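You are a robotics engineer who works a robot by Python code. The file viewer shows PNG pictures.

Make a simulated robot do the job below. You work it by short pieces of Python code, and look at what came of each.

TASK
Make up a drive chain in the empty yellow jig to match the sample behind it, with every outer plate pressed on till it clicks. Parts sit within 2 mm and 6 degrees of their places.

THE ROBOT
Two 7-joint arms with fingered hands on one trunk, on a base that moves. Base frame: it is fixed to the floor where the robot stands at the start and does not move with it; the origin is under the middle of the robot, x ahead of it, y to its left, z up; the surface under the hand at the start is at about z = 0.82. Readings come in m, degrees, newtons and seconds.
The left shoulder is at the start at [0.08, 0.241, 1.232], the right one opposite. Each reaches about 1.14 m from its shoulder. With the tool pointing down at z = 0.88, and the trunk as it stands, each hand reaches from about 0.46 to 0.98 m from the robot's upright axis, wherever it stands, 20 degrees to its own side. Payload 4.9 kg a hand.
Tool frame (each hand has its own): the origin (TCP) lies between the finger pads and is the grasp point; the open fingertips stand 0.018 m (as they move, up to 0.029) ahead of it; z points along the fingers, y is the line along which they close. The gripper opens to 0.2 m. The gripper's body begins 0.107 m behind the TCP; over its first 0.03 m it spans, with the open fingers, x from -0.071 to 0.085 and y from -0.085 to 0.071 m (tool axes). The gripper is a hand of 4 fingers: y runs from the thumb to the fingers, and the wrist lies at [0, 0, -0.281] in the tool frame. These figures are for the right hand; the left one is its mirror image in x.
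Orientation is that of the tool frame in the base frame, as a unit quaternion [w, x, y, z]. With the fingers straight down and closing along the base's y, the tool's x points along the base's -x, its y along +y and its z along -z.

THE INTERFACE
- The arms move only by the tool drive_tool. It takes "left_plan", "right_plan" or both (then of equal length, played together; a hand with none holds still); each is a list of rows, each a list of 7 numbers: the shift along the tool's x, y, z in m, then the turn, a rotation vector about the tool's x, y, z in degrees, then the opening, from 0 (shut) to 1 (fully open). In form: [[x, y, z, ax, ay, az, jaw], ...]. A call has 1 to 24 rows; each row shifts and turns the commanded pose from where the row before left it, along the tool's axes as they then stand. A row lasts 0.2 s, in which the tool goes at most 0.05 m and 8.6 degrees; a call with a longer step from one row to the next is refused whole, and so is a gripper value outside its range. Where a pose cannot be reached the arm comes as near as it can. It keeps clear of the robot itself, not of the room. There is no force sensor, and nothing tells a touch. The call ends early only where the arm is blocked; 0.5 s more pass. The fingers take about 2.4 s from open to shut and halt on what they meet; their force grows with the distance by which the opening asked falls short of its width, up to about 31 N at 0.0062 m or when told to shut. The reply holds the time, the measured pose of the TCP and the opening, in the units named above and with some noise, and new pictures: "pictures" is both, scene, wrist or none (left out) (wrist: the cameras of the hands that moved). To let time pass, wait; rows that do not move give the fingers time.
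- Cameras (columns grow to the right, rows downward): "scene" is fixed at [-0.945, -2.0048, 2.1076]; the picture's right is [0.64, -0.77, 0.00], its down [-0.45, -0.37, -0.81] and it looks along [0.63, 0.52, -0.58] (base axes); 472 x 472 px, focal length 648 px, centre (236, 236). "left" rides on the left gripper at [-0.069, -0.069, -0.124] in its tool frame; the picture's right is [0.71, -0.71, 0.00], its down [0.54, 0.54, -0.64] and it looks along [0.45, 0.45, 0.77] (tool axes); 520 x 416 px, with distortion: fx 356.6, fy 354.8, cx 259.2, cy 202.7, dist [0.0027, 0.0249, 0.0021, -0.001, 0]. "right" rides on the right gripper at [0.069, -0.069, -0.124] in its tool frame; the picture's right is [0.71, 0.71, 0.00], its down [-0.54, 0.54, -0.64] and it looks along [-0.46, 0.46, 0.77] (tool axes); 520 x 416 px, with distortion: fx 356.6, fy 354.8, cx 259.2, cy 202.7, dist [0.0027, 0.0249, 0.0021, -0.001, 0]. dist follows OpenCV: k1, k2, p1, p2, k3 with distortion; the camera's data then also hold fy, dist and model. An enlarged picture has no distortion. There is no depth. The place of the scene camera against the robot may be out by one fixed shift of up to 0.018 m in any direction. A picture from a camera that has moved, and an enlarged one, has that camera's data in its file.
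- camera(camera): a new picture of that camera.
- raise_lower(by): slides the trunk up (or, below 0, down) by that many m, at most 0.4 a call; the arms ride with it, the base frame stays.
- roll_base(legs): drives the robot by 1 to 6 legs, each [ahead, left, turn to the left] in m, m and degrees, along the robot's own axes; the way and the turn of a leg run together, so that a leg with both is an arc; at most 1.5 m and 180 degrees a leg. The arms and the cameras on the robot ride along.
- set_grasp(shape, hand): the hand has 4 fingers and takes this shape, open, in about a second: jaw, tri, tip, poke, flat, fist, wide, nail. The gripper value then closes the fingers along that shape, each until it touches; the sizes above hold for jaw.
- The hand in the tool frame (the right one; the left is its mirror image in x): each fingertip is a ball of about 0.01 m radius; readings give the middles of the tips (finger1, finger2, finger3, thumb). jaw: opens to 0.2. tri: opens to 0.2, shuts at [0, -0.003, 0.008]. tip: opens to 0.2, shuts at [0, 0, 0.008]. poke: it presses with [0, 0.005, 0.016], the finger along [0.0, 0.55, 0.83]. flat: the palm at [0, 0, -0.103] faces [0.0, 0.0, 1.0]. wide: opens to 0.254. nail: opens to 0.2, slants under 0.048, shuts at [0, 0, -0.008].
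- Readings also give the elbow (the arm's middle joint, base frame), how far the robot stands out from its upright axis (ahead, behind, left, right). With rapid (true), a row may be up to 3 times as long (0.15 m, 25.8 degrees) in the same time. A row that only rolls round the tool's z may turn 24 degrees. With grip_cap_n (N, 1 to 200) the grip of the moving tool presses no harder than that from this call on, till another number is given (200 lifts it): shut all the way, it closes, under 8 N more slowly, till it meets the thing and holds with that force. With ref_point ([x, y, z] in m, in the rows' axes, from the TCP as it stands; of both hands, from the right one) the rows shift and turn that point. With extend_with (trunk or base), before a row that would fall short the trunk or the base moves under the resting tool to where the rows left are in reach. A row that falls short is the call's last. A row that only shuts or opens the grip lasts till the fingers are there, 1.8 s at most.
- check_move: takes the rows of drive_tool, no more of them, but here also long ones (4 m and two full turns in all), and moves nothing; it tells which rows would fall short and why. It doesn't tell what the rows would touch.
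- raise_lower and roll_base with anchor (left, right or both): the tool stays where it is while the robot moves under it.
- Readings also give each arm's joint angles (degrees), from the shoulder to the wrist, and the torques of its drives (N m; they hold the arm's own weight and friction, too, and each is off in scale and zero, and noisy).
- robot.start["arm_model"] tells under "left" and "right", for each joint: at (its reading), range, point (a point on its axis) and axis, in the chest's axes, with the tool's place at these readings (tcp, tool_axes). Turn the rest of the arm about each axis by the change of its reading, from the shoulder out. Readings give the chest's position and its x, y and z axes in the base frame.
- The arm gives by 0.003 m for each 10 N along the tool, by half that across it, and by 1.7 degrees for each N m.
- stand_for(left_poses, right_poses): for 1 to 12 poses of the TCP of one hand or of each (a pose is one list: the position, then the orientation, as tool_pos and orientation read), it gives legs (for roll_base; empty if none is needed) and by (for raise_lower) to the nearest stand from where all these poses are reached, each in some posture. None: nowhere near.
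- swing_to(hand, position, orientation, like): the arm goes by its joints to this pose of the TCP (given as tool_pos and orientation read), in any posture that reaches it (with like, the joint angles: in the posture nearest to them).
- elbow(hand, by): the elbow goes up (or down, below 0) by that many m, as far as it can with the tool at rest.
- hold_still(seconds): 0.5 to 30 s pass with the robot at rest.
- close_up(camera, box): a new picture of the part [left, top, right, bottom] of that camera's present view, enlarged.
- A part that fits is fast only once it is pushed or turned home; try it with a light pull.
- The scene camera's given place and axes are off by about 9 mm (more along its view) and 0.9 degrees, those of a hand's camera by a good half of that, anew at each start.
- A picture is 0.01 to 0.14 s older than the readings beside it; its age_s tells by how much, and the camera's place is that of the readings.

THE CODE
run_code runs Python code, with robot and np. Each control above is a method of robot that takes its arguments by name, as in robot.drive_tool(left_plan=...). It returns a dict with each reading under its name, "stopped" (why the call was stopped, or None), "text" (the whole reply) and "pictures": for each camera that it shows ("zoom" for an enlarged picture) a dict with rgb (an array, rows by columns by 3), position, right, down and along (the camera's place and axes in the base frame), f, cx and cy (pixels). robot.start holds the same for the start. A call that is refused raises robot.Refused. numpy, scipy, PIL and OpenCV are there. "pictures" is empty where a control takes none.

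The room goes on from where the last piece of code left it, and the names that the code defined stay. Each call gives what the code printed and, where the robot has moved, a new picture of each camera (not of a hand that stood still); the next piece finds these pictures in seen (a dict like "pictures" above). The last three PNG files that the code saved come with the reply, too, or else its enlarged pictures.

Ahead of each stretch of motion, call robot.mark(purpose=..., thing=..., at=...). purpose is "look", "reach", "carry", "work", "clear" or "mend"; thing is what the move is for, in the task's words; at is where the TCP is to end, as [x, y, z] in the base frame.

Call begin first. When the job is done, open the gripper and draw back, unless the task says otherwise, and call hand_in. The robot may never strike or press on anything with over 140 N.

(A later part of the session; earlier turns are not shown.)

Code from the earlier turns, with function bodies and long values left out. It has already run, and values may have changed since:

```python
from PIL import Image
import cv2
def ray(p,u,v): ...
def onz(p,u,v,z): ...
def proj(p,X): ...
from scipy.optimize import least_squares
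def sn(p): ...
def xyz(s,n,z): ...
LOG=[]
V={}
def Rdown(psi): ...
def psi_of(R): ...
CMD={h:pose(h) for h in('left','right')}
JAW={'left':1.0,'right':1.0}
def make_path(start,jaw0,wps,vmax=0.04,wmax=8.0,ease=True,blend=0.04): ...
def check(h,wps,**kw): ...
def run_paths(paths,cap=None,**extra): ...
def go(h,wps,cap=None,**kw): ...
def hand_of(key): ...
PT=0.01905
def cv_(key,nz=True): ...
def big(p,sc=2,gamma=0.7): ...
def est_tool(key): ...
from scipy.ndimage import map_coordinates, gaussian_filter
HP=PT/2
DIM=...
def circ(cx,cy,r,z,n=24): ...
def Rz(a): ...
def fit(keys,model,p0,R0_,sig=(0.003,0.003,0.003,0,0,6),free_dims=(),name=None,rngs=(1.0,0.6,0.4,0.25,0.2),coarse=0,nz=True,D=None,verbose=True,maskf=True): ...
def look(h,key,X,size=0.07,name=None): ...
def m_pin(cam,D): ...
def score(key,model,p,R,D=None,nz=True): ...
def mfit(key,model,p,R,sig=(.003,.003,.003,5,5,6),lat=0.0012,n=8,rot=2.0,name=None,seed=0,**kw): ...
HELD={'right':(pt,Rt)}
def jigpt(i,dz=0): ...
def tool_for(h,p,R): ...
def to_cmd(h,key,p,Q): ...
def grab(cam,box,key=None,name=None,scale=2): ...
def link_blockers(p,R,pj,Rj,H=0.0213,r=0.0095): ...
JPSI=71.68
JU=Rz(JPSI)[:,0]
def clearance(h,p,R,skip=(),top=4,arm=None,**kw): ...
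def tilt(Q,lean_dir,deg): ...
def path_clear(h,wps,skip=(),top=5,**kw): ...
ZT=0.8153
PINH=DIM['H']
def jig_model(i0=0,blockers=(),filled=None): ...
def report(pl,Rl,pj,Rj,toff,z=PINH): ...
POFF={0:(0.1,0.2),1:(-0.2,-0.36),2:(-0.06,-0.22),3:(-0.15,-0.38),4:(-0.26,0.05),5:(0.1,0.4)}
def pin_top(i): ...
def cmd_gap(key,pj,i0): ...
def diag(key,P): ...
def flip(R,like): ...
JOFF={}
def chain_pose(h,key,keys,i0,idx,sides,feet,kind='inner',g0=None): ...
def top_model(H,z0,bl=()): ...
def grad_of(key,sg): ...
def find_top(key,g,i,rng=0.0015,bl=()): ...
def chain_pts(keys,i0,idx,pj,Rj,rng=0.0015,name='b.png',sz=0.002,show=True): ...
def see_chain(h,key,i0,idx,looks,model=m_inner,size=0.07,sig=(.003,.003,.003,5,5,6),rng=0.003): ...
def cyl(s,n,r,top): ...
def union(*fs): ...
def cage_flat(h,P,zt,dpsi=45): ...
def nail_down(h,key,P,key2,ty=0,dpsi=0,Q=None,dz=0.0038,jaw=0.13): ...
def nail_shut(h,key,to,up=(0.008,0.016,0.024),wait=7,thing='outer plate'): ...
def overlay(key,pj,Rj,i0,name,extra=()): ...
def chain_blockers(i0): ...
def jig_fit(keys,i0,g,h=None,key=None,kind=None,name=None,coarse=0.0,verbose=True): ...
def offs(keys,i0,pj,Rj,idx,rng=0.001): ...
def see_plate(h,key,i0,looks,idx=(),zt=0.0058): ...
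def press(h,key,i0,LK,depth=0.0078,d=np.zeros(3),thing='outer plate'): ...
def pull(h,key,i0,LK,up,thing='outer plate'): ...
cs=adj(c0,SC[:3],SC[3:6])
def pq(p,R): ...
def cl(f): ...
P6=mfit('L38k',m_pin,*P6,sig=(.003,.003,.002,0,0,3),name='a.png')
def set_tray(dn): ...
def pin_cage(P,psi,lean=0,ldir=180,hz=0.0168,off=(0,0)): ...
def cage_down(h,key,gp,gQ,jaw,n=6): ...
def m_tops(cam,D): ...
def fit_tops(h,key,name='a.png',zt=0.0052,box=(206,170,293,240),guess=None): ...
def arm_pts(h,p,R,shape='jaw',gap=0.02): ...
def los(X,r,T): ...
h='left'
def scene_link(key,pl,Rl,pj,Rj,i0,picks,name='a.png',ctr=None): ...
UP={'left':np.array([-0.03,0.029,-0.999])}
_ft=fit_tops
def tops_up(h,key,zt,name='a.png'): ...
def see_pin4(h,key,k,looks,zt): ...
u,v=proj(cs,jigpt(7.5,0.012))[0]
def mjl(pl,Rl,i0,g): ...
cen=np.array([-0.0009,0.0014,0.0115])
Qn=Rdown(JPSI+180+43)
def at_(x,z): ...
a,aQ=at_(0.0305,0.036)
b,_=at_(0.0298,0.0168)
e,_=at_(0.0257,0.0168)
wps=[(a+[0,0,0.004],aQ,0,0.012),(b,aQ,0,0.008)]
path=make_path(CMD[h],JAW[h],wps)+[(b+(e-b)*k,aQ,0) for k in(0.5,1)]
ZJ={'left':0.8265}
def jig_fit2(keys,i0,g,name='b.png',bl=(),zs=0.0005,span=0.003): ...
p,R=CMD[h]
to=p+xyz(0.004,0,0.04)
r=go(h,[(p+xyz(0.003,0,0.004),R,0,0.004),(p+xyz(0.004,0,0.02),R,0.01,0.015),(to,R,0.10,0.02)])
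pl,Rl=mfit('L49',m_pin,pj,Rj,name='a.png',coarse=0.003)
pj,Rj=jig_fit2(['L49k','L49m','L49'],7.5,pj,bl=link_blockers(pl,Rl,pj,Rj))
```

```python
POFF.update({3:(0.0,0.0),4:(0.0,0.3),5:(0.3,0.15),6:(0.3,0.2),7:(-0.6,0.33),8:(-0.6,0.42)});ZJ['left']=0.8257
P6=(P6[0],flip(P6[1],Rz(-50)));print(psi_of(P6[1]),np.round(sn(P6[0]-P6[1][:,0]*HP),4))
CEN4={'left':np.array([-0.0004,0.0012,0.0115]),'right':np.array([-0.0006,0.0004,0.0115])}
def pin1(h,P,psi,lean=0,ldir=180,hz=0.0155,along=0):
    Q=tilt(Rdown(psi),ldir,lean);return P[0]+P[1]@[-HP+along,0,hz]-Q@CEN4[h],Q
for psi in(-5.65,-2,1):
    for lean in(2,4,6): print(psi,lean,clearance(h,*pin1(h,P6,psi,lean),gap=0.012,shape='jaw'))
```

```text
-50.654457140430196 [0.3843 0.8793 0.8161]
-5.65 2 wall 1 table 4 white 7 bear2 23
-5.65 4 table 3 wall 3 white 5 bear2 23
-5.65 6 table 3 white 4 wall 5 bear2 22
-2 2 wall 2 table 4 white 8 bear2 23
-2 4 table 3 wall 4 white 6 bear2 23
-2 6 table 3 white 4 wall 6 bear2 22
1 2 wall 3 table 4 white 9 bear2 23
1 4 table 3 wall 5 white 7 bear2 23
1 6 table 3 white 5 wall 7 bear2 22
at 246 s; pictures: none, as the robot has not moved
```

```python
gp,gQ=pin1(h,P6,-4,3.5,along=-0.0015);print(clearance(h,gp,gQ,gap=0.014,shape='jaw'))
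hov=gp-gQ[:,2]*0.024
wps=[(xyz(-0.13,0.58,0.94),Rdown(-56),0.10),(xyz(0.33,0.83,0.945),Rdown(-10),0.085),(hov+xyz(0,-0.008,0.05),gQ,0.075,0.03),(hov,gQ,0.07,0.016)]
print(path_clear(h,wps,shape='jaw'));t=check(h,wps);print(t);assert 'every row is in reach' in t
robot.mark(purpose='reach',thing='pin link',at=list(gp))
go(h,wps,vmax=0.045)
look(h,'L50',P6[0]+[0,0,0.01],0.06)
P6=mfit('L50',m_pin,*P6,sig=(.003,.003,.003,0,0,3),name='a.png',coarse=0.003);diag('L50',P6)
Image.fromarray(big(V['L50_n'])).save('b.png')
```

```text
table 3 wall 3 white 4 bear2 21
23 rows; wall 5 white 13 bear2 34 jig pins 35 jig 51
every row is in reach
left fingertips at the last pose, as now bent (base frame): [[0.935, 0.092, 0.859], [0.953, 0.072, 0.861], [0.973, 0.09, 0.861], [0.955, 0.111, 0.86]]
left t 250.7 sn [0.3861 0.8775 0.8677] err mm [ 1.4 -0.7  0.6] deg [-0.27  0.16 -0.14] gap 0.0151 j [87.7, 82.4, -88.8, 69.1, 82.3, -84.7, -69.9]
score 0.66 fit ['L50'] sn [0.3782 0.8839 0.816 ] psi -50.78 tilt [0. 0.] inl 98/125 sd [0.11 0.13 0.25 0.1 ] {}
in tool [ 2.87  7.84 52.02] hand axis in link axes [-8.77  1.76 40.18] yaw 46.6 up [ 0.056  0.018 -0.998]
at 251 s; pictures: scene, left, a.png, b.png
```

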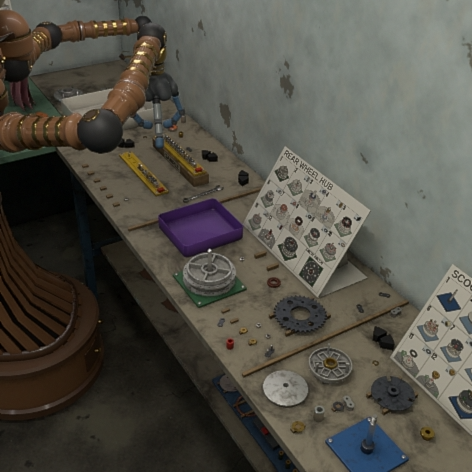

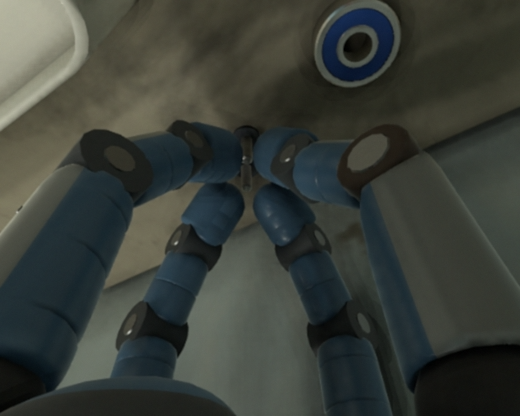

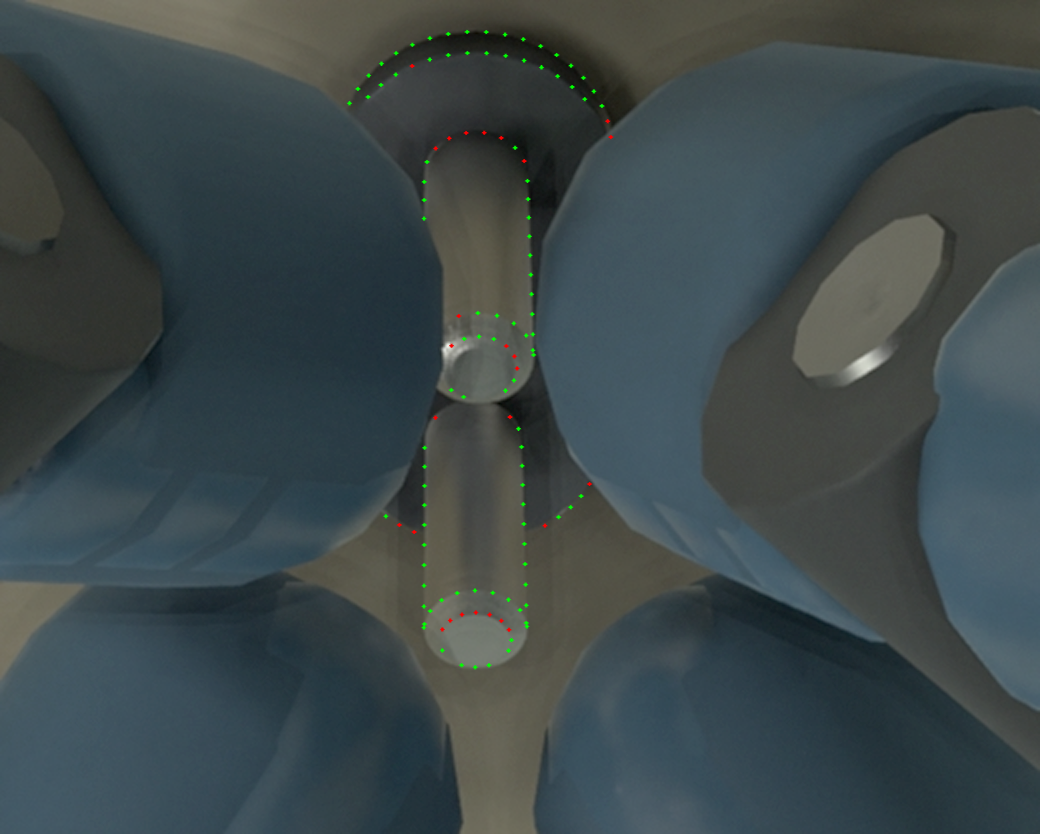

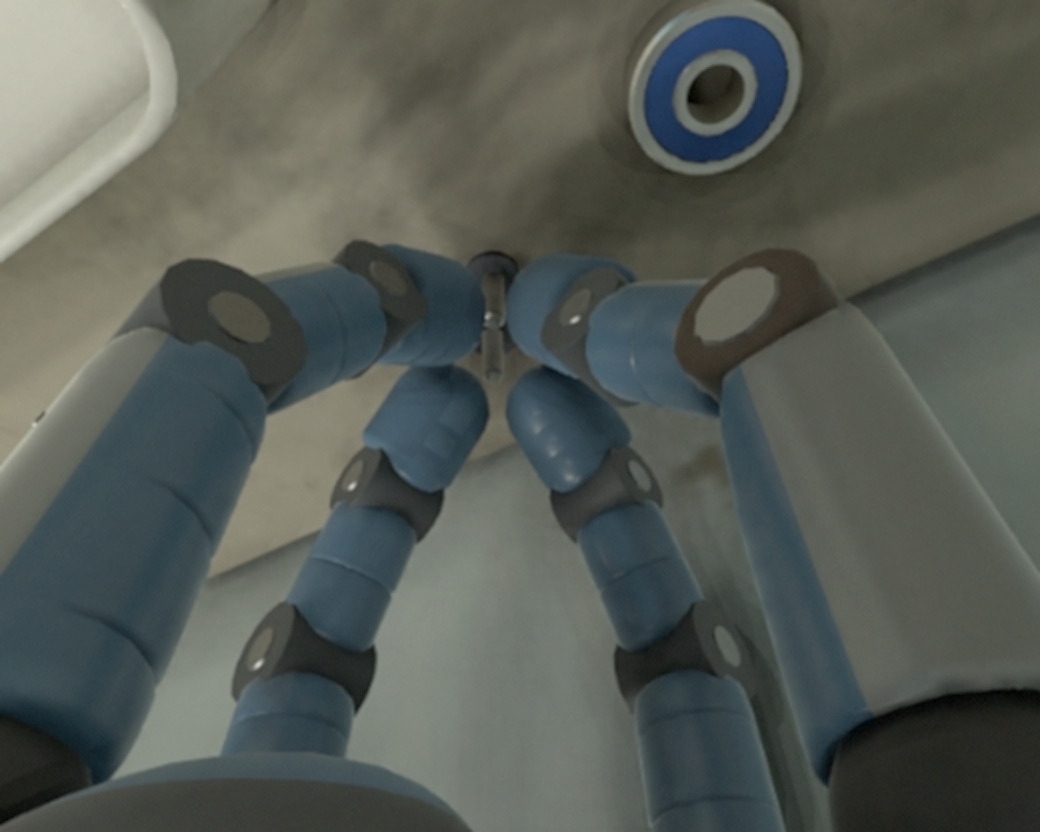

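```python
c=cv_('L50_n')
for uv,z in [((0,262),0.884),((165,130),0.884),((176,80),0.884),((215,577),ZT),((1035,215),ZT),((715,95),ZT+0.008)]:
    print(uv,np.round(sn(onz(c,uv[0]/2,uv[1]/2,z)),4))
gp,gQ=pin1(h,P6,-4.5,3,along=-0.0012);print(clearance(h,gp,gQ,gap=0.014,shape='jaw'))
cage_down(h,'L50',gp,gQ,0.07)
look(h,'L51',P6[0]+[0,0,0.01],0.06)
P6=mfit('L51',m_pin,*P6,sig=(.003,.003,.002,0,0,3),name='a.png');HELD[h]=diag('L51',P6)
print('near top',np.round((HELD[h][0]+HELD[h][1]@[-HP,0,PINH])*1e3,2))
Image.fromarray(big(V['L51_n'])).save('b.png')
```

```text
(0, 262) [0.341  0.7963 0.884 ]
(165, 130) [0.3793 0.7948 0.884 ]
(176, 80) [0.3858 0.791  0.884 ]
(215, 577) [0.2119 0.9382 0.8153]
(1035, 215) [0.5157 0.9364 0.8153]
(715, 95) [0.4528 0.8581 0.8233]
white 1 table 3 wall 6 bear2 21
left t 252.3 sn [0.3859 0.8742 0.8428] err mm [-0.  -0.4  0.4] deg [ 0.18 -0.17  0.14] gap 0.0151 j [87.6, 80.7, -89.7, 68.8, 80.4, -83.5, -69.8]
[[-0.0168, 0.0, 0.0074], [-0.0001, 0.0166, 0.0083], [0.0163, 0.0003, 0.0077], [0.0004, -0.0176, 0.0076]]
score 0.65 fit ['L51'] sn [0.3782 0.8843 0.8157] psi -50.71 tilt [0. 0.] inl 80/105 sd [0.16 0.19 0.29 0.14] {}
in tool [ 5.5   9.07 26.16] hand axis in link axes [-10.01   1.34  14.29] yaw 46.5 up [ 0.056  0.008 -0.998]
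near top [0.16 2.33 4.46]
at 252 s; pictures: scene, left, a.png, b.png
```

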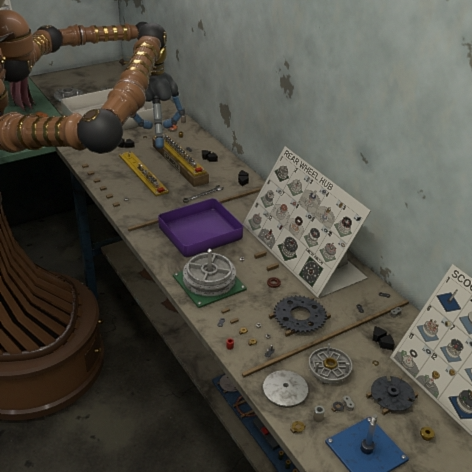

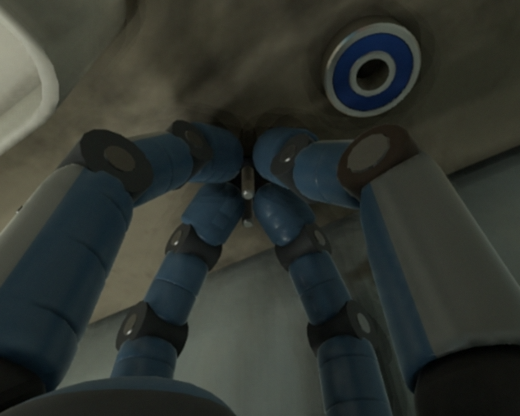

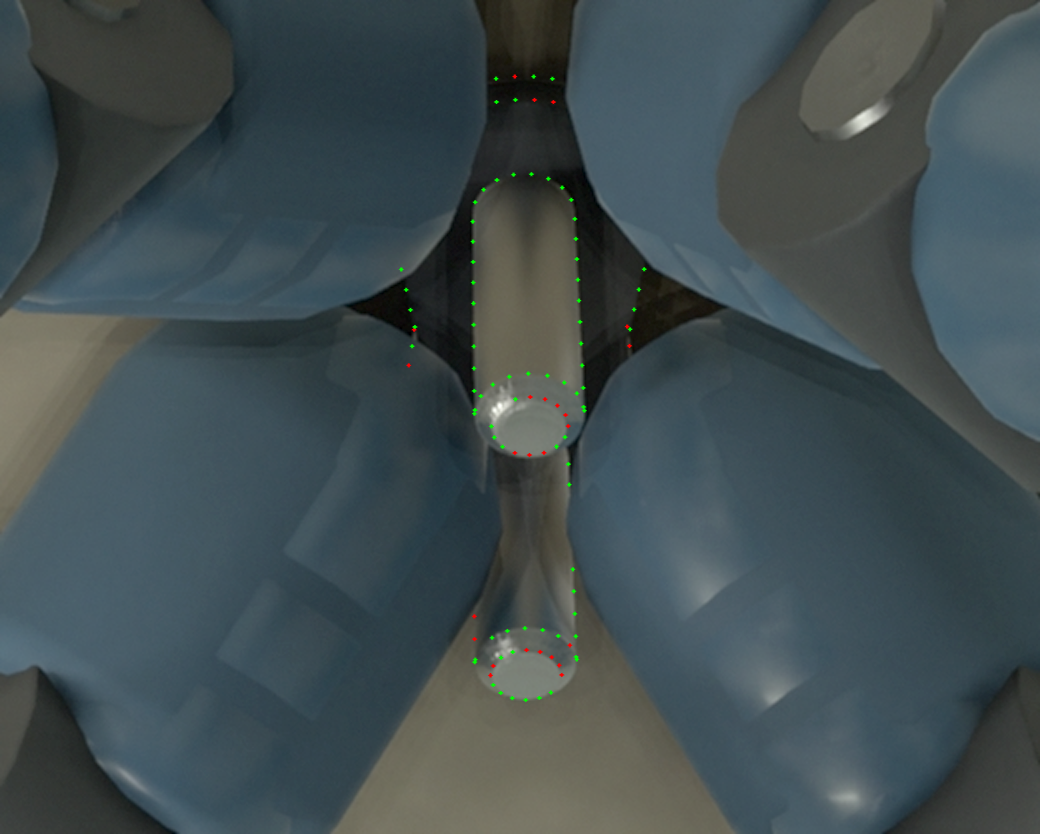

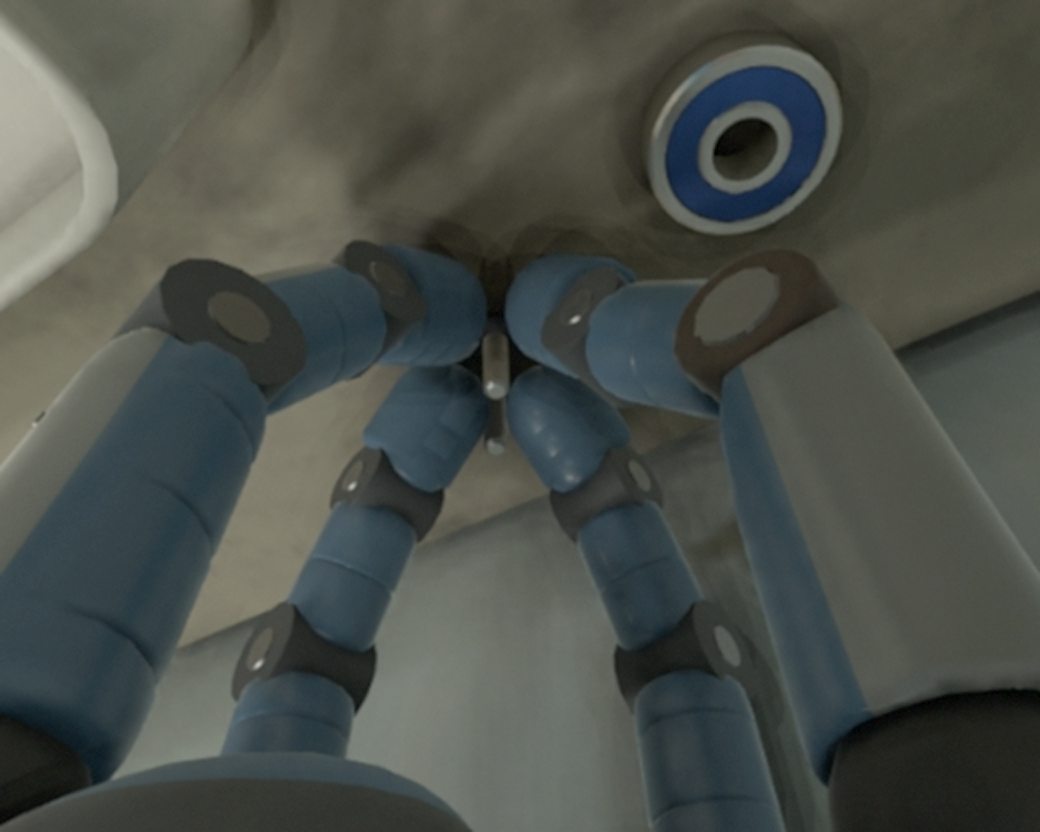

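```python
p,R=CMD[h];p=p+R@[0.0009,0.0005,0]
r=run_paths({h:[(p,R,0.07)]+[(p,R,0)]*4},cap=5);print(r[h+'_fingertips'])
robot.mark(purpose='carry',thing='pin link',at=list(jigpt(9.5,0.027)))
ax=-R[:,2]
r=run_paths({h:[(p+ax*z,R,0) for z in(0.002,0.006,0.012,0.02,0.028)]});print(r[h+'_fingertips'])
UP[h]=HELD[h][1][:,2].copy();HELD[h]=(HELD[h][0]-[0.0012,0.0007,0.0005],HELD[h][1])
q=_ft(h,'L52',zt=None)
```

```text
left t 253.8 sn [0.3853 0.8754 0.8427] err mm [-0.  -0.7  0.2] deg [ 0.18 -0.17  0.14] gap 0.0008 j [87.5, 80.7, -89.6, 68.7, 80.4, -83.6, -69.8]
[[-0.01, -0.0004, 0.0088], [-0.0001, 0.0103, 0.0087], [0.0106, -0.0003, 0.0089], [-0.0002, -0.0107, 0.0076]]
left t 255.2 sn [0.3858 0.8745 0.8715] err mm [ 0.8 -0.4  1.1] deg [ 0.3  -0.17  0.03] gap 0.0011 j [88.1, 82.8, -89.1, 70.0, 82.1, -85.0, -69.2]
[[-0.01, 0.0, 0.0081], [-0.0001, 0.0103, 0.0087], [0.0106, -0.0003, 0.0089], [-0.0002, -0.0107, 0.0076]]
tops [array([-0.55,  1.91,  4.59]), array([12.34, 15.93,  5.15])] yaw 47.4 up [ 0.071 -0.026 -0.997]
at 255 s; pictures: scene, left, a.png
```

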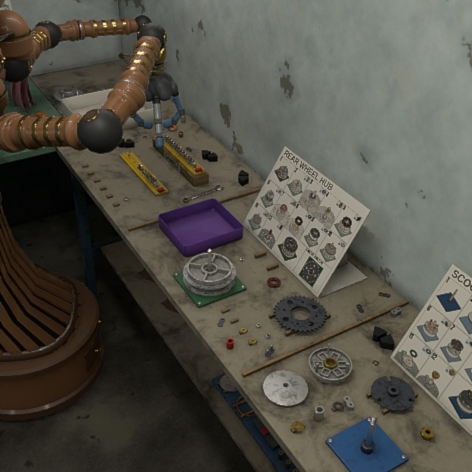

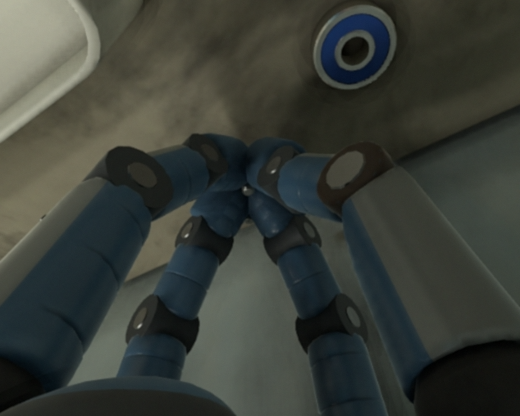

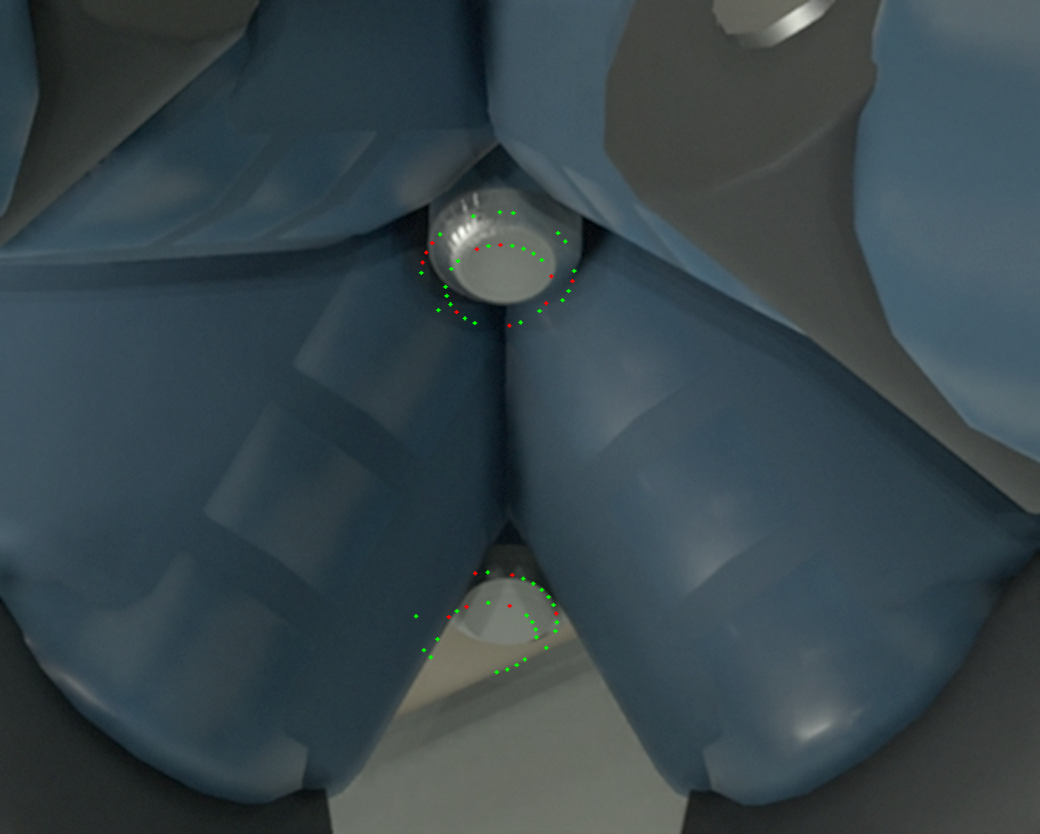

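```python
last=None
for L in LOG:
    for hh in('left','right'):
        if hh+'_finger_gap' in L and L[hh+'_finger_gap']<0.012 and L.get(hh+'_shape') in('tip','jaw'):
            f=np.array(L[hh+'_fingertips']);k=(hh,L[hh+'_shape'],round(L[hh+'_finger_gap']*500))
            if k!=last: print(L['time'],hh,L[hh+'_shape'],L[hh+'_finger_gap'],'y span %.1f x span %.1f z'%((f[1,1]-f[3,1])*1e3,abs(f[0,0]-f[2,0])*1e3),np.round(f[:,2]*1e3,1))
            last=k
a=big(V['L48']);b=big(V['L52']);print(a.shape,b.shape)
Image.fromarray(((a.astype(float)+b)/2).astype(np.uint8)).save('a.png')
print(LOG[-1].get('text','')[:1500])
```

```text
13.7 right tip 0.0001 y span 13.7 x span 283.2 z [-11.1   8.1  -8.4   8.1]
46.4 right tip 0.002 y span 19.2 x span 242.4 z [3.2 8.  6.1 7.9]
100.1 left tip 0.0002 y span 16.6 x span 291.8 z [-13.4  10.  -12.8   9.6]
154.8 left jaw 0.0102 y span 34.9 x span 35.7 z [8.  8.  8.3 7.6]
237.5 left jaw 0.009 y span 22.4 x span 20.6 z [6.6 5.6 6.2 6.3]
238.4 left jaw 0.0093 y span 22.4 x span 20.6 z [6.6 5.6 6.2 6.3]
244.5 left jaw 0.0002 y span 21.5 x span 22.0 z [8.8 9.  9.1 9.3]
255.2 left jaw 0.0011 y span 21.0 x span 20.6 z [8.1 8.7 8.9 7.6]
(834, 1040, 3) (834, 1040, 3)
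time: 255.2
left_tool_pos: [0.9514, 0.0914, 0.8715]
left_orientation: [0.003, 0.999, -0.037, 0.028]
left_finger_gap: 0.0011
left_shape: jaw
left_fingertips: [[-0.01, 0.0, 0.0081], [-0.0001, 0.0103, 0.0087], [0.0106, -0.0003, 0.0089], [-0.0002, -0.0107, 0.0076]]
left_joint angles: [88.1, 82.8, -89.1, 70.0, 82.1, -85.0, -69.2]
left_joint torques: [-1.19, 35.92, 15.97, 2.76, 0.09, 0.1, -0.11]
left_elbow: [0.537, 0.2327, 1.1711]
right_tool_pos: [0.3102, -0.651, 1.1601]
right_orientation: [0.008, 0.912, 0.41, 0.003]
right_finger_gap: 0.0299
right_shape: nail
right_fingertips: [[0.1449, 0.0002, -0.0135], [0.0006, 0.0251, -0.008], [-0.1455, 0.0, -0.0127], [-0.0004, -0.0253, -0.0082]]
right_joint angles: [42.4, 103.7, -70.4, 113.9, 109.7, -101.3, 74.4]
right_joint torques: [0.56, 30.42, 13.24, -2.12, 0.29, -0.06, -0.1]
right_elbow: [-0.0566, -0.832, 1.3449]
left joints allow a turn about the tool's z of: [100.0, -240.0]
trunk travel left (down, up): [-0.246, 0.594]
robot x, y, heading: [-0.0245, -0.1753, -42.7]
stands out: [0.659, 0.3, 0.93, 0.577]
chest position: [-0.0218, -0.1756, 1.2268]
chest axes: [[0.7324, -0.6808, -0.0037], [0.6808, 0.7324, -0.002], [0.004, -0.0011, 1.0]]
at 255 s; pictures: a.png
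```

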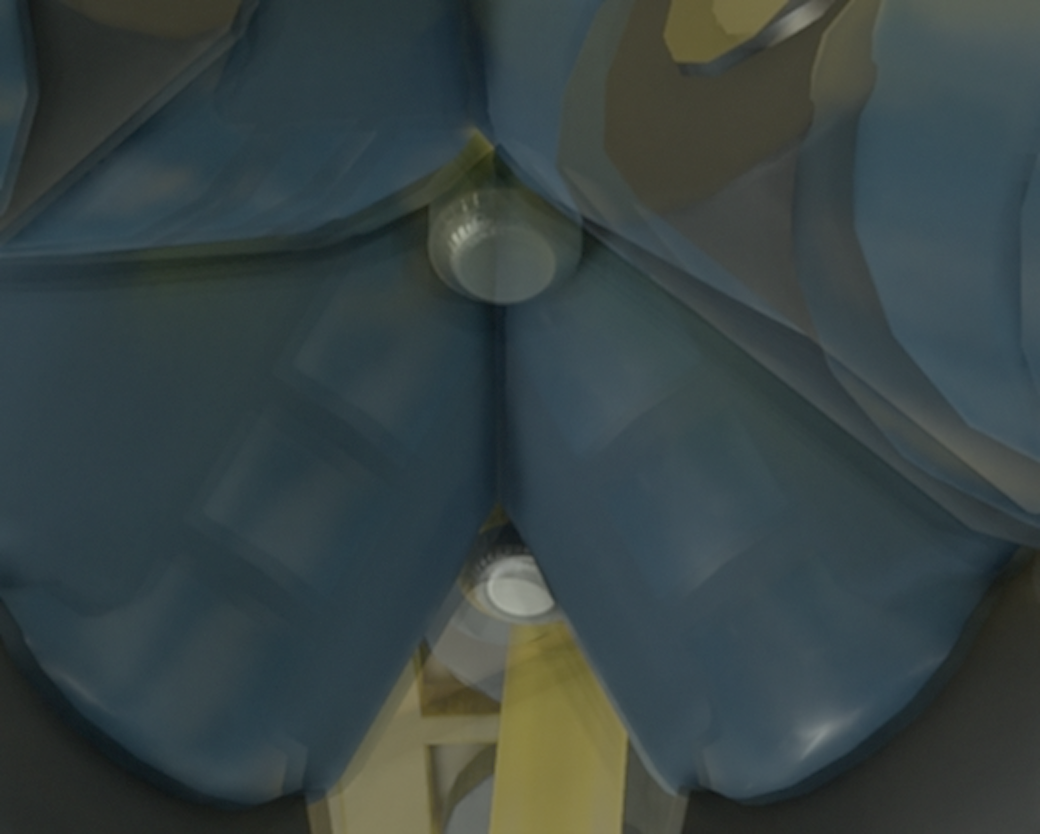

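```python
def tops_pick(h,key,a,b,zt,roll_from=None,name='a.png',refine=True,box=(206,170,293,240)):
    if key not in V: grab(h,list(box),key)
    c=cv_(key);t,Qe=est_tool(key);co=Qe.T@(c['position']-t)
    def rr(uv): o,d=ray(c,uv[0]/2,uv[1]/2);return Qe.T@d
    if refine:
        gy,gx=grad_of(key,1.0);out=[]
        for uv,px in((a,-HP),(b,HP)):
            d=rr(uv);T=co+d*(zt-co[2])/d[2];X,TT,nn=circ(0,0,DIM['r'],-DIM['ch'],36);X2,T2,n2=circ(0,0,DIM['rt'],0,28)
            vv=(c['position']-(t+Qe@T))[:2];vv/=np.linalg.norm(vv);k=(nn@vv>0.55) if px>0 else (nn@vv>-0.3);k2=n2@vv<0.3
            X=np.vstack([X[k],X2[k2]])+t+Qe@T;TT=np.vstack([TT[k],T2[k2]]);u=proj(c,X);tv=proj(c,X+TT*1e-4)-u;tv/=np.linalg.norm(tv,axis=1)[:,None]
            g=np.arange(-3,3.01,0.25);A,B=[q.ravel() for q in np.meshgrid(g,g)];U=u[None]+np.c_[A,B][:,None]
            G=[np.stack([map_coordinates(z[...,i],[U[...,1]-.5,U[...,0]-.5],order=1) for i in range(3)],-1) for z in(gx,gy)]
            sc=np.sqrt(np.linalg.norm(G[0]*-tv[None,:,1,None]+G[1]*tv[None,:,0,None],axis=-1)).mean(1);i=sc.argmax();out.append((uv[0]+2*A[i],uv[1]+2*B[i]))
        a,b=out;print('picks',a,b,end=' ')
    d=rr(a);A=co+d*(zt-co[2])/d[2];d=rr(b);bb=d@(co-A);B=co+d*(-bb+np.sqrt(bb*bb-((co-A)@(co-A)-PT*PT)))
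    ex=(B-A)/PT;ez=UP[h]-ex*(UP[h]@ex);ez/=np.linalg.norm(ez);Rt=np.c_[ex,np.cross(ez,ex),ez];pt=(A+B)/2-ez*PINH
    print('tops',np.round(A*1e3,2),np.round(B*1e3,2),'yaw %.1f'%np.degrees(np.arctan2(ex[1],ex[0])),'up',np.round(ez,3))
    if name:
        im=big(V[key]);P,T,ok=m_tops(Rt.T@(co-pt),DIM)
        for u_,v_ in proj(c,(P@Rt.T+pt)@Qe.T+t): cv2.circle(im,(int((u_*2-.5)*16),int((v_*2-.5)*16)),20,(0,255,0),-1,cv2.LINE_AA,4)
        Image.fromarray(im).save(name)
    tops_pick.last=(a,b);return pt,Rt
HELD[h]=tops_pick(h,'L52',(505,264),(508,610),0.0048)
p,R=CMD[h];hp,hQ=tool_for(h,jigpt(9.5,0.012)+JOFF[h],Rz(JPSI+180));print(np.round(sn(hp),4),psi_of(hQ),hQ[:,2])
wps=[(xyz(0.375,0.86,0.935),tilt(Rdown(-8),180,2),0,0.025),(xyz(0.12,0.72,0.95),Rdown(-30),0),(xyz(-0.08,0.59,0.94),Rdown(-52),0),(hp+[0,0,0.034],hQ,0),(hp,hQ,0,0.016)]
print(path_clear(h,wps,shape='jaw'));t=check(h,wps);print(t)
```

```text
picks (np.float64(505.0), np.float64(261.5)) (np.float64(508.5), np.float64(609.5)) tops [-1.12  1.01  4.8 ] [12.23 14.56  5.78] yaw 45.4 up [ 0.061  0.012 -0.998]
[-0.1631  0.5581  0.8629] -62.91311100817493 [ 0.01684128 -0.05969489 -0.99807459]
23 rows; jig 11 wall 14 jig pins 20 white 24 bear2 47
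every row is in reach
left fingertips at the last pose, as now bent (base frame): [[0.475, -0.323, 0.853], [0.471, -0.336, 0.853], [0.484, -0.341, 0.854], [0.49, -0.327, 0.854]]
at 255 s; pictures: scene, a.png
```

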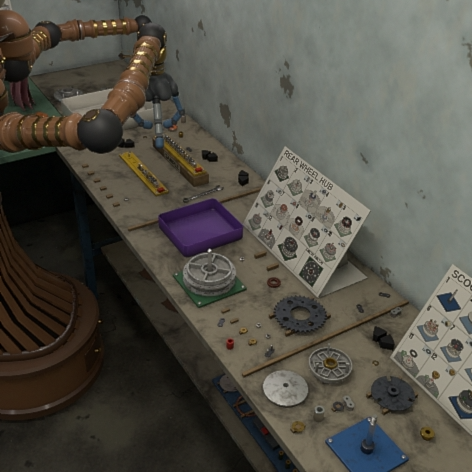

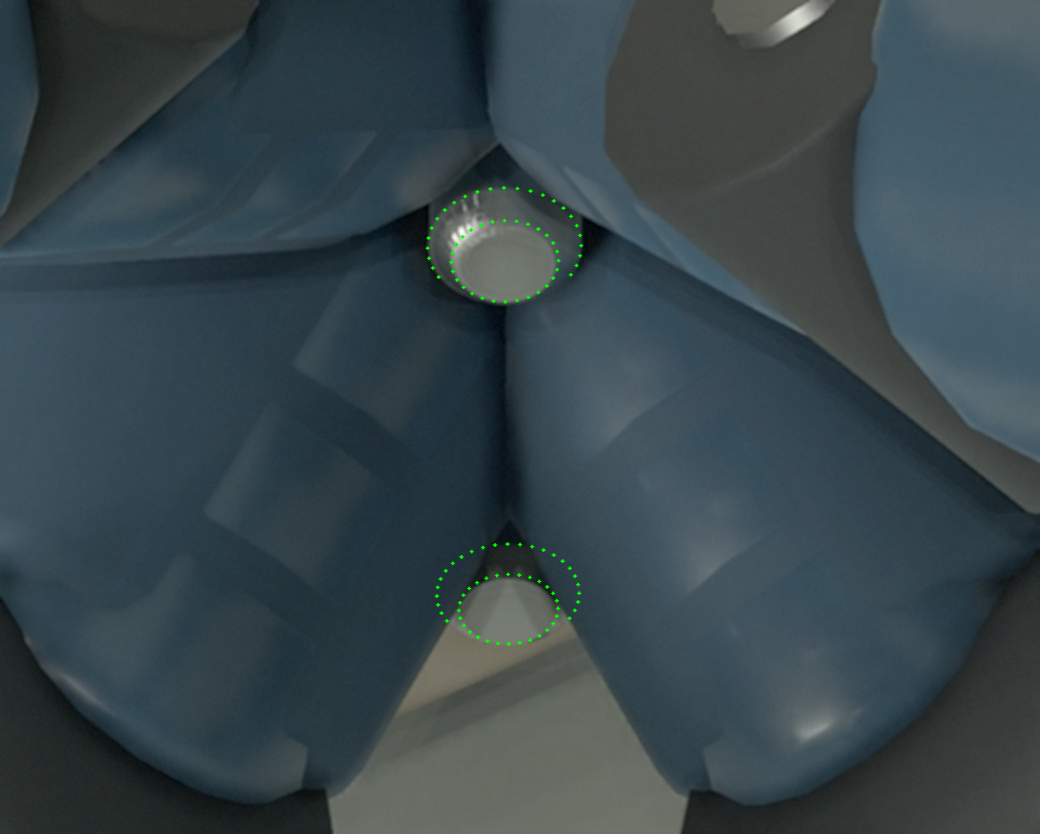

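```python
go(h,wps,vmax=0.045)
def see_pin5(h,key,k,looks,zt,idx):
    HELD[h]=tops_pick(h,key,*tops_pick.last,zt);i0=2*k-0.5;t,Qe=est_tool(key);pl,Rl=t+Qe@HELD[h][0],Qe@HELD[h][1];keys=[]
    for n_,(i,sz) in enumerate(looks):
        keys.append(key+'kmqr'[n_]);look(h,keys[-1],jigpt(i,0.004)+JOFF.get(h,0),sz)
    pj,Rj=jig_fit2(keys,i0,jigpt(i0,0.001)+JOFF.get(h,0));JOFF[h]=(pj-jigpt(i0,0.001))*[1,1,0]
    report(pl,Rl,pj,Rj,np.zeros(3),z=0);print('tilt',np.round(np.degrees(np.arcsin(Rl[2,:2])),1),'offset',cmd_gap(key,pj,i0));offs(keys[1:],i0,pj,Rj,idx,rng=0.0012)
    return pl,Rl,pj,Rj
LK5=[(12.0,0.08),(6.5,0.08),(1.5,0.09)]
pl,Rl,pj,Rj=see_pin5(h,'L53',5,LK5,0.0052,range(2,9))
u,v=proj(cs,jigpt(8.5,0.012))[0];SB=[int(u-20),int(v-20),int(u+20),int(v+20)];p_=grab('scene',SB,'S_p5');Image.fromarray(big(p_)).save('c.png')
```

```text
left t 259.6 sn [-0.1638  0.5577  0.8623] err mm [-0.5 -0.6 -0.6] deg [-0.06 -0.13 -0.15] gap 0.001 j [64.9, 80.0, -98.9, 138.3, 74.0, -89.0, -36.2]
picks (np.float64(509.0), np.float64(264.5)) (np.float64(504.5), np.float64(614.5)) tops [-0.69  1.23  5.2 ] [12.43 15.01  5.98] yaw 46.4 up [ 0.054  0.005 -0.999]
[(np.float64(0.179), np.float64(-175.9)), (np.float64(0.162), np.float64(-175.7)), (np.float64(0.18), np.float64(-177.0)), (np.float64(0.168), np.float64(-175.0)), (np.float64(0.157), np.float64(-177.8))]
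fit ['L53q', 'L53m', 'L53k'] sn [-0.177   0.5561  0.825 ] psi 71.99 tilt [0. 0.] inl 170/201 sd [0.04 0.1  0.12 0.01] {}
held minus target mm [ 1.65 -0.62 10.67] yaw -1.38
tilt [0.6 0.1] offset [-2.71  3.39 -1.05]
L53m {2: (-0.49, -0.33), 3: (-0.68, 0.16), 4: (-0.55, 0.44), 5: (0.15, 0.04), 6: (0.05, 0.18), 7: (-0.73, 0.35), 8: (-0.75, 0.5)}
at 260 s; pictures: scene, left, a.png, b.png, c.png
```

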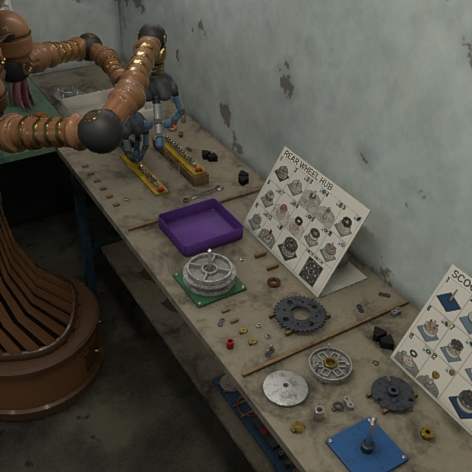

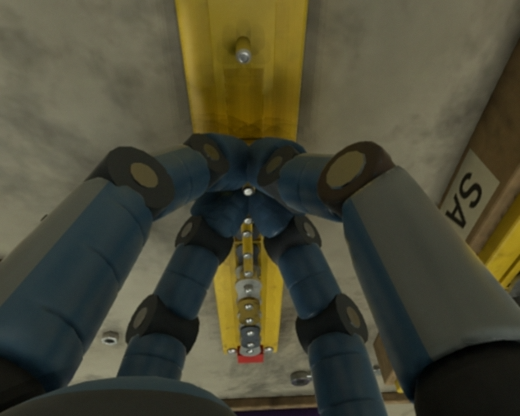

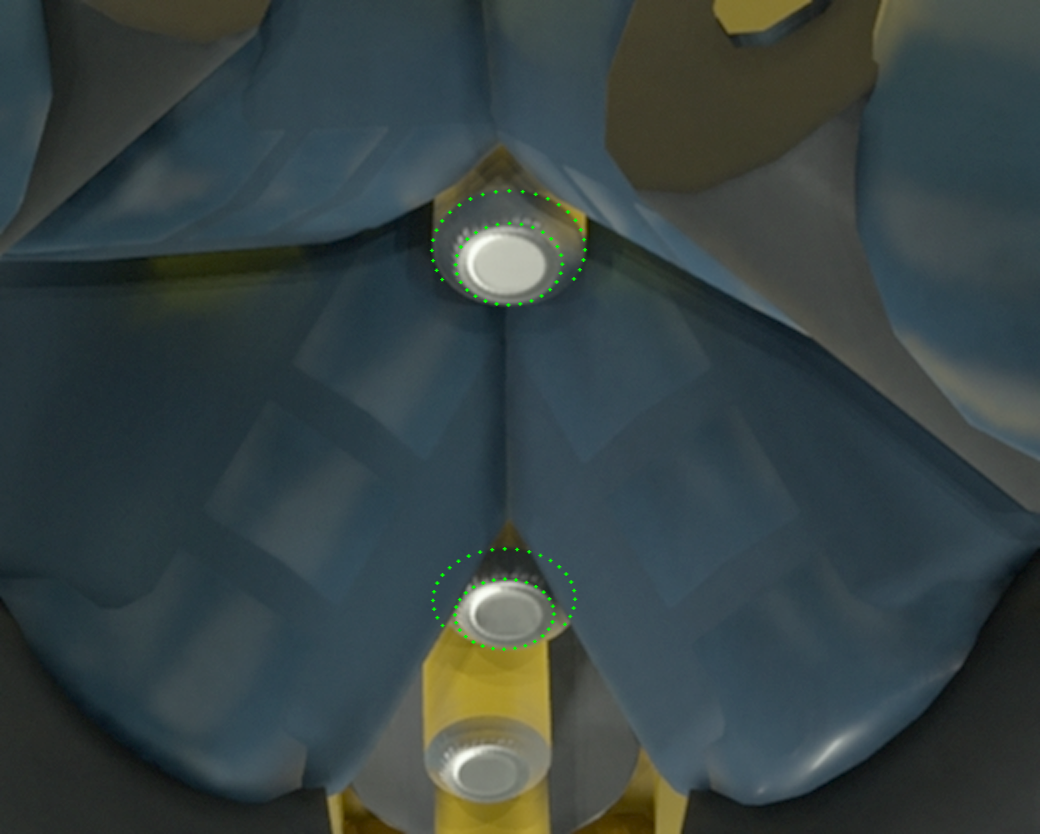

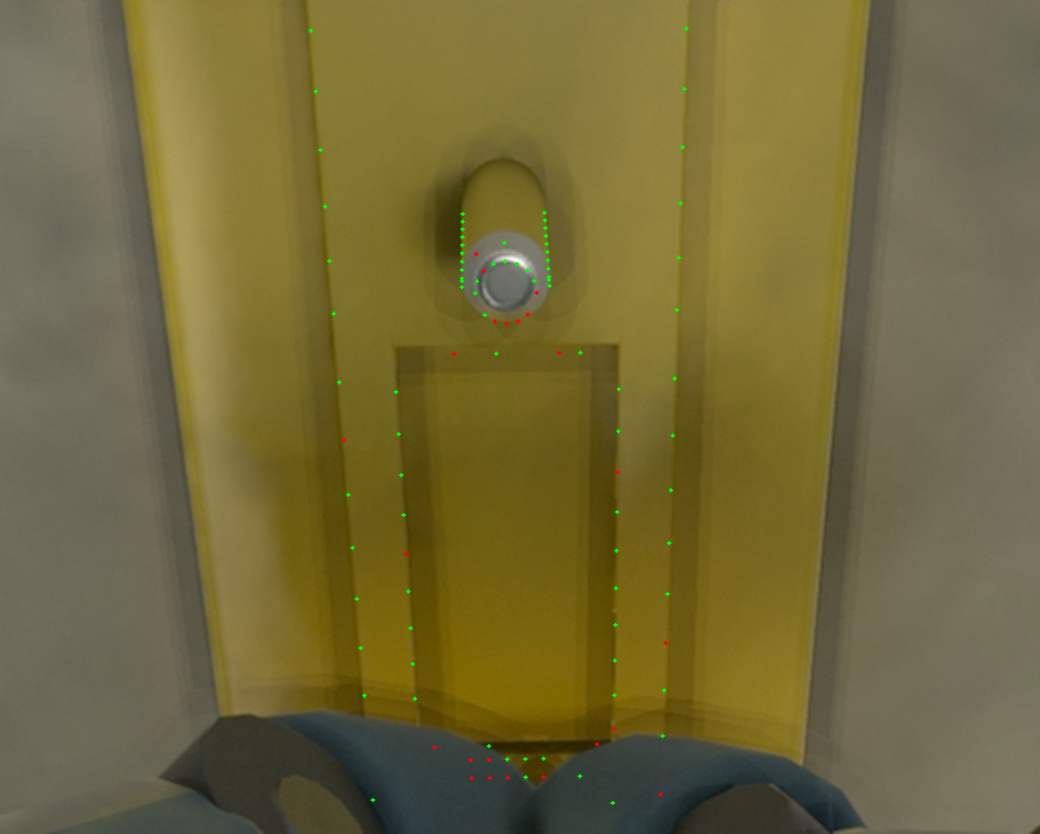

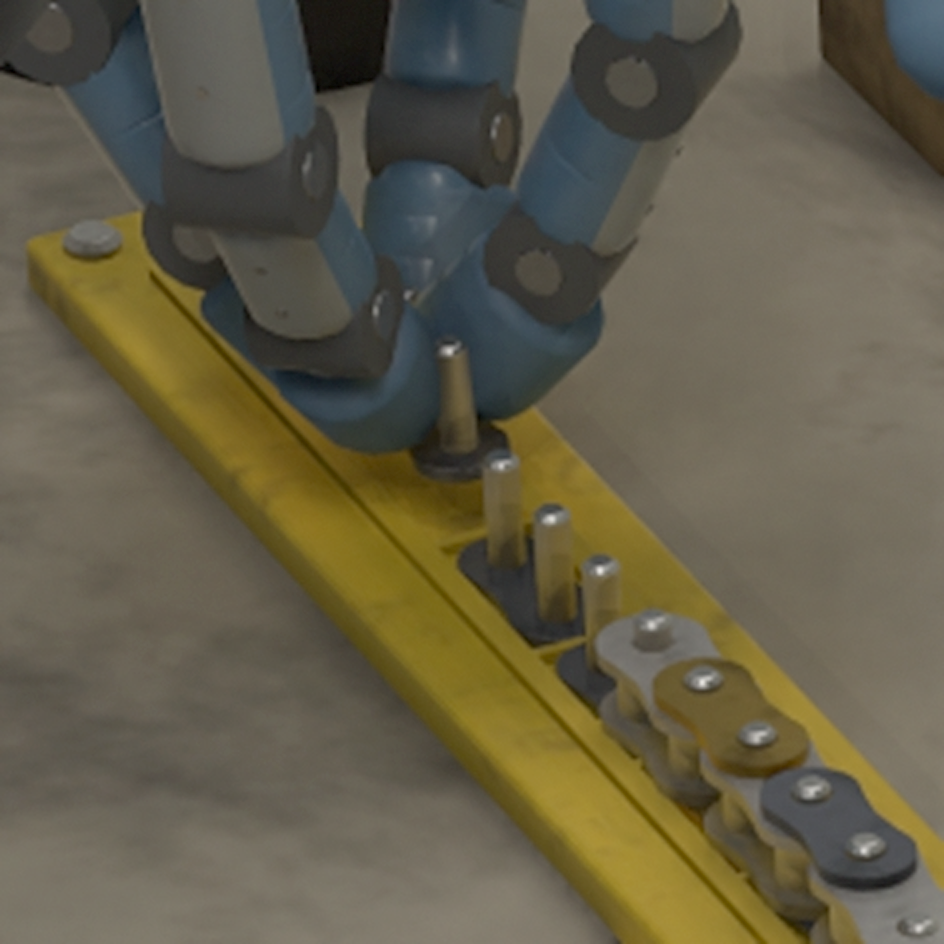

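```python
def jig_pts(i0,pj,Rj,picks,keys,idx,rng=0.0015,verbose=True):
    """picks: (key,(u,v),jig xyz from pin 0, sigma mm); pin tops are found automatically"""
    obs=[(cv_(k),np.array(uv)/2,np.array(X)-[i0*PT,0,0],sg,'p') for k,uv,X,sg in picks]
    for i in idx:
        L=np.r_[(i-i0)*PT+POFF.get(i,(0,0))[0]*1e-3,POFF.get(i,(0,0))[1]*1e-3,0]
        for k in keys:
            p,sc=find_top(k,pj+Rj@L,i,rng)
            if p is not None: obs.append((cv_(k),proj(cv_(k),p+[0,0,pin_top(i)])[0],L+[0,0,pin_top(i)],0.1 if i in(0,13) else 0.2,i));break
    def res(x,raw=False):
        R=Rz(x[3])@Rj;out=[]
        for c,uv,L,sg,_ in obs:
            X=pj+x[:3]*1e-3+R@L;e=R.T@(onz(c,uv[0],uv[1],X[2])-X)*1e3;out+=list(e[:2]/(1 if raw else sg))
        return np.array(out) if raw else np.r_[out,(pj[2]+x[2]*1e-3-ZJ[hand_of(keys[0])])/0.0008,(Rj[:,1]@x[:3])/0.15,x[3]/0.08]
    s=least_squares(res,np.zeros(4),loss='soft_l1');x=s.x
    if verbose: print([(o[4],*np.round(e,2).tolist()) for o,e in zip(obs,res(x,True).reshape(-1,2))],'move',np.round(Rj.T@x[:3],2))
    return pj+x[:3]*1e-3,Rz(x[3])@Rj
e6=11.5*PT+DIM['pl']
PK=[('L53k',(396,346),[e6,DIM['pw'],DIM['pd']],0.1),('L53k',(619,343),[e6,-DIM['pw'],DIM['pd']],0.1),('L53k',(506,284),[13*PT,0,DIM['eH']],0.1),('L53k',(540,743),[11.5*PT-DIM['pl'],-0.002,0],0.15)]
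pj,Rj=jig_pts(9.5,pj,Rj,PK,['L53m','L53q'],range(0,9));print(np.round(sn(pj),4));report(pl,Rl,pj,Rj,np.zeros(3),z=0)
fit(['L53k'],jig_model(9.5,chain_blockers(9.5)),pj,Rj,sig=(1e-6,0,0,0,0,0),rngs=(0.2,),name='b.png',verbose=False)
SP={8:(501,460),7:(551,512),6:(600,564),4:(703,678),3:(756,733),2:(811,787),1:(864,845)}
c=scene_link('S_p5',pl,Rl,pj,Rj,9.5,SP,'a.png')
```

```text
[('p', 0.05, -0.2), ('p', 0.11, 0.15), ('p', -0.04, 0.05), ('p', -0.18, -0.12), (0, 1.5, 0.05), (1, -0.23, -0.02), (2, -0.26, 0.09), (3, -0.1, 0.01), (4, -0.09, 0.01), (5, 0.19, -0.21), (6, -0.03, -0.1), (7, -0.03, -0.04), (8, -0.17, 0.03)] move [0.95 0.01 0.85]
[-0.176   0.556   0.8259]
held minus target mm [ 0.7  -0.63  9.82] yaw -1.32
shift [[13.2, 2.4], [12.8, 1.5], [12.8, 1.6], [12.5, 2.6], [11.9, 2.2], [11.9, 1.9], [12.0, 2.0]]
at 260 s; pictures: b.png, a.png
```

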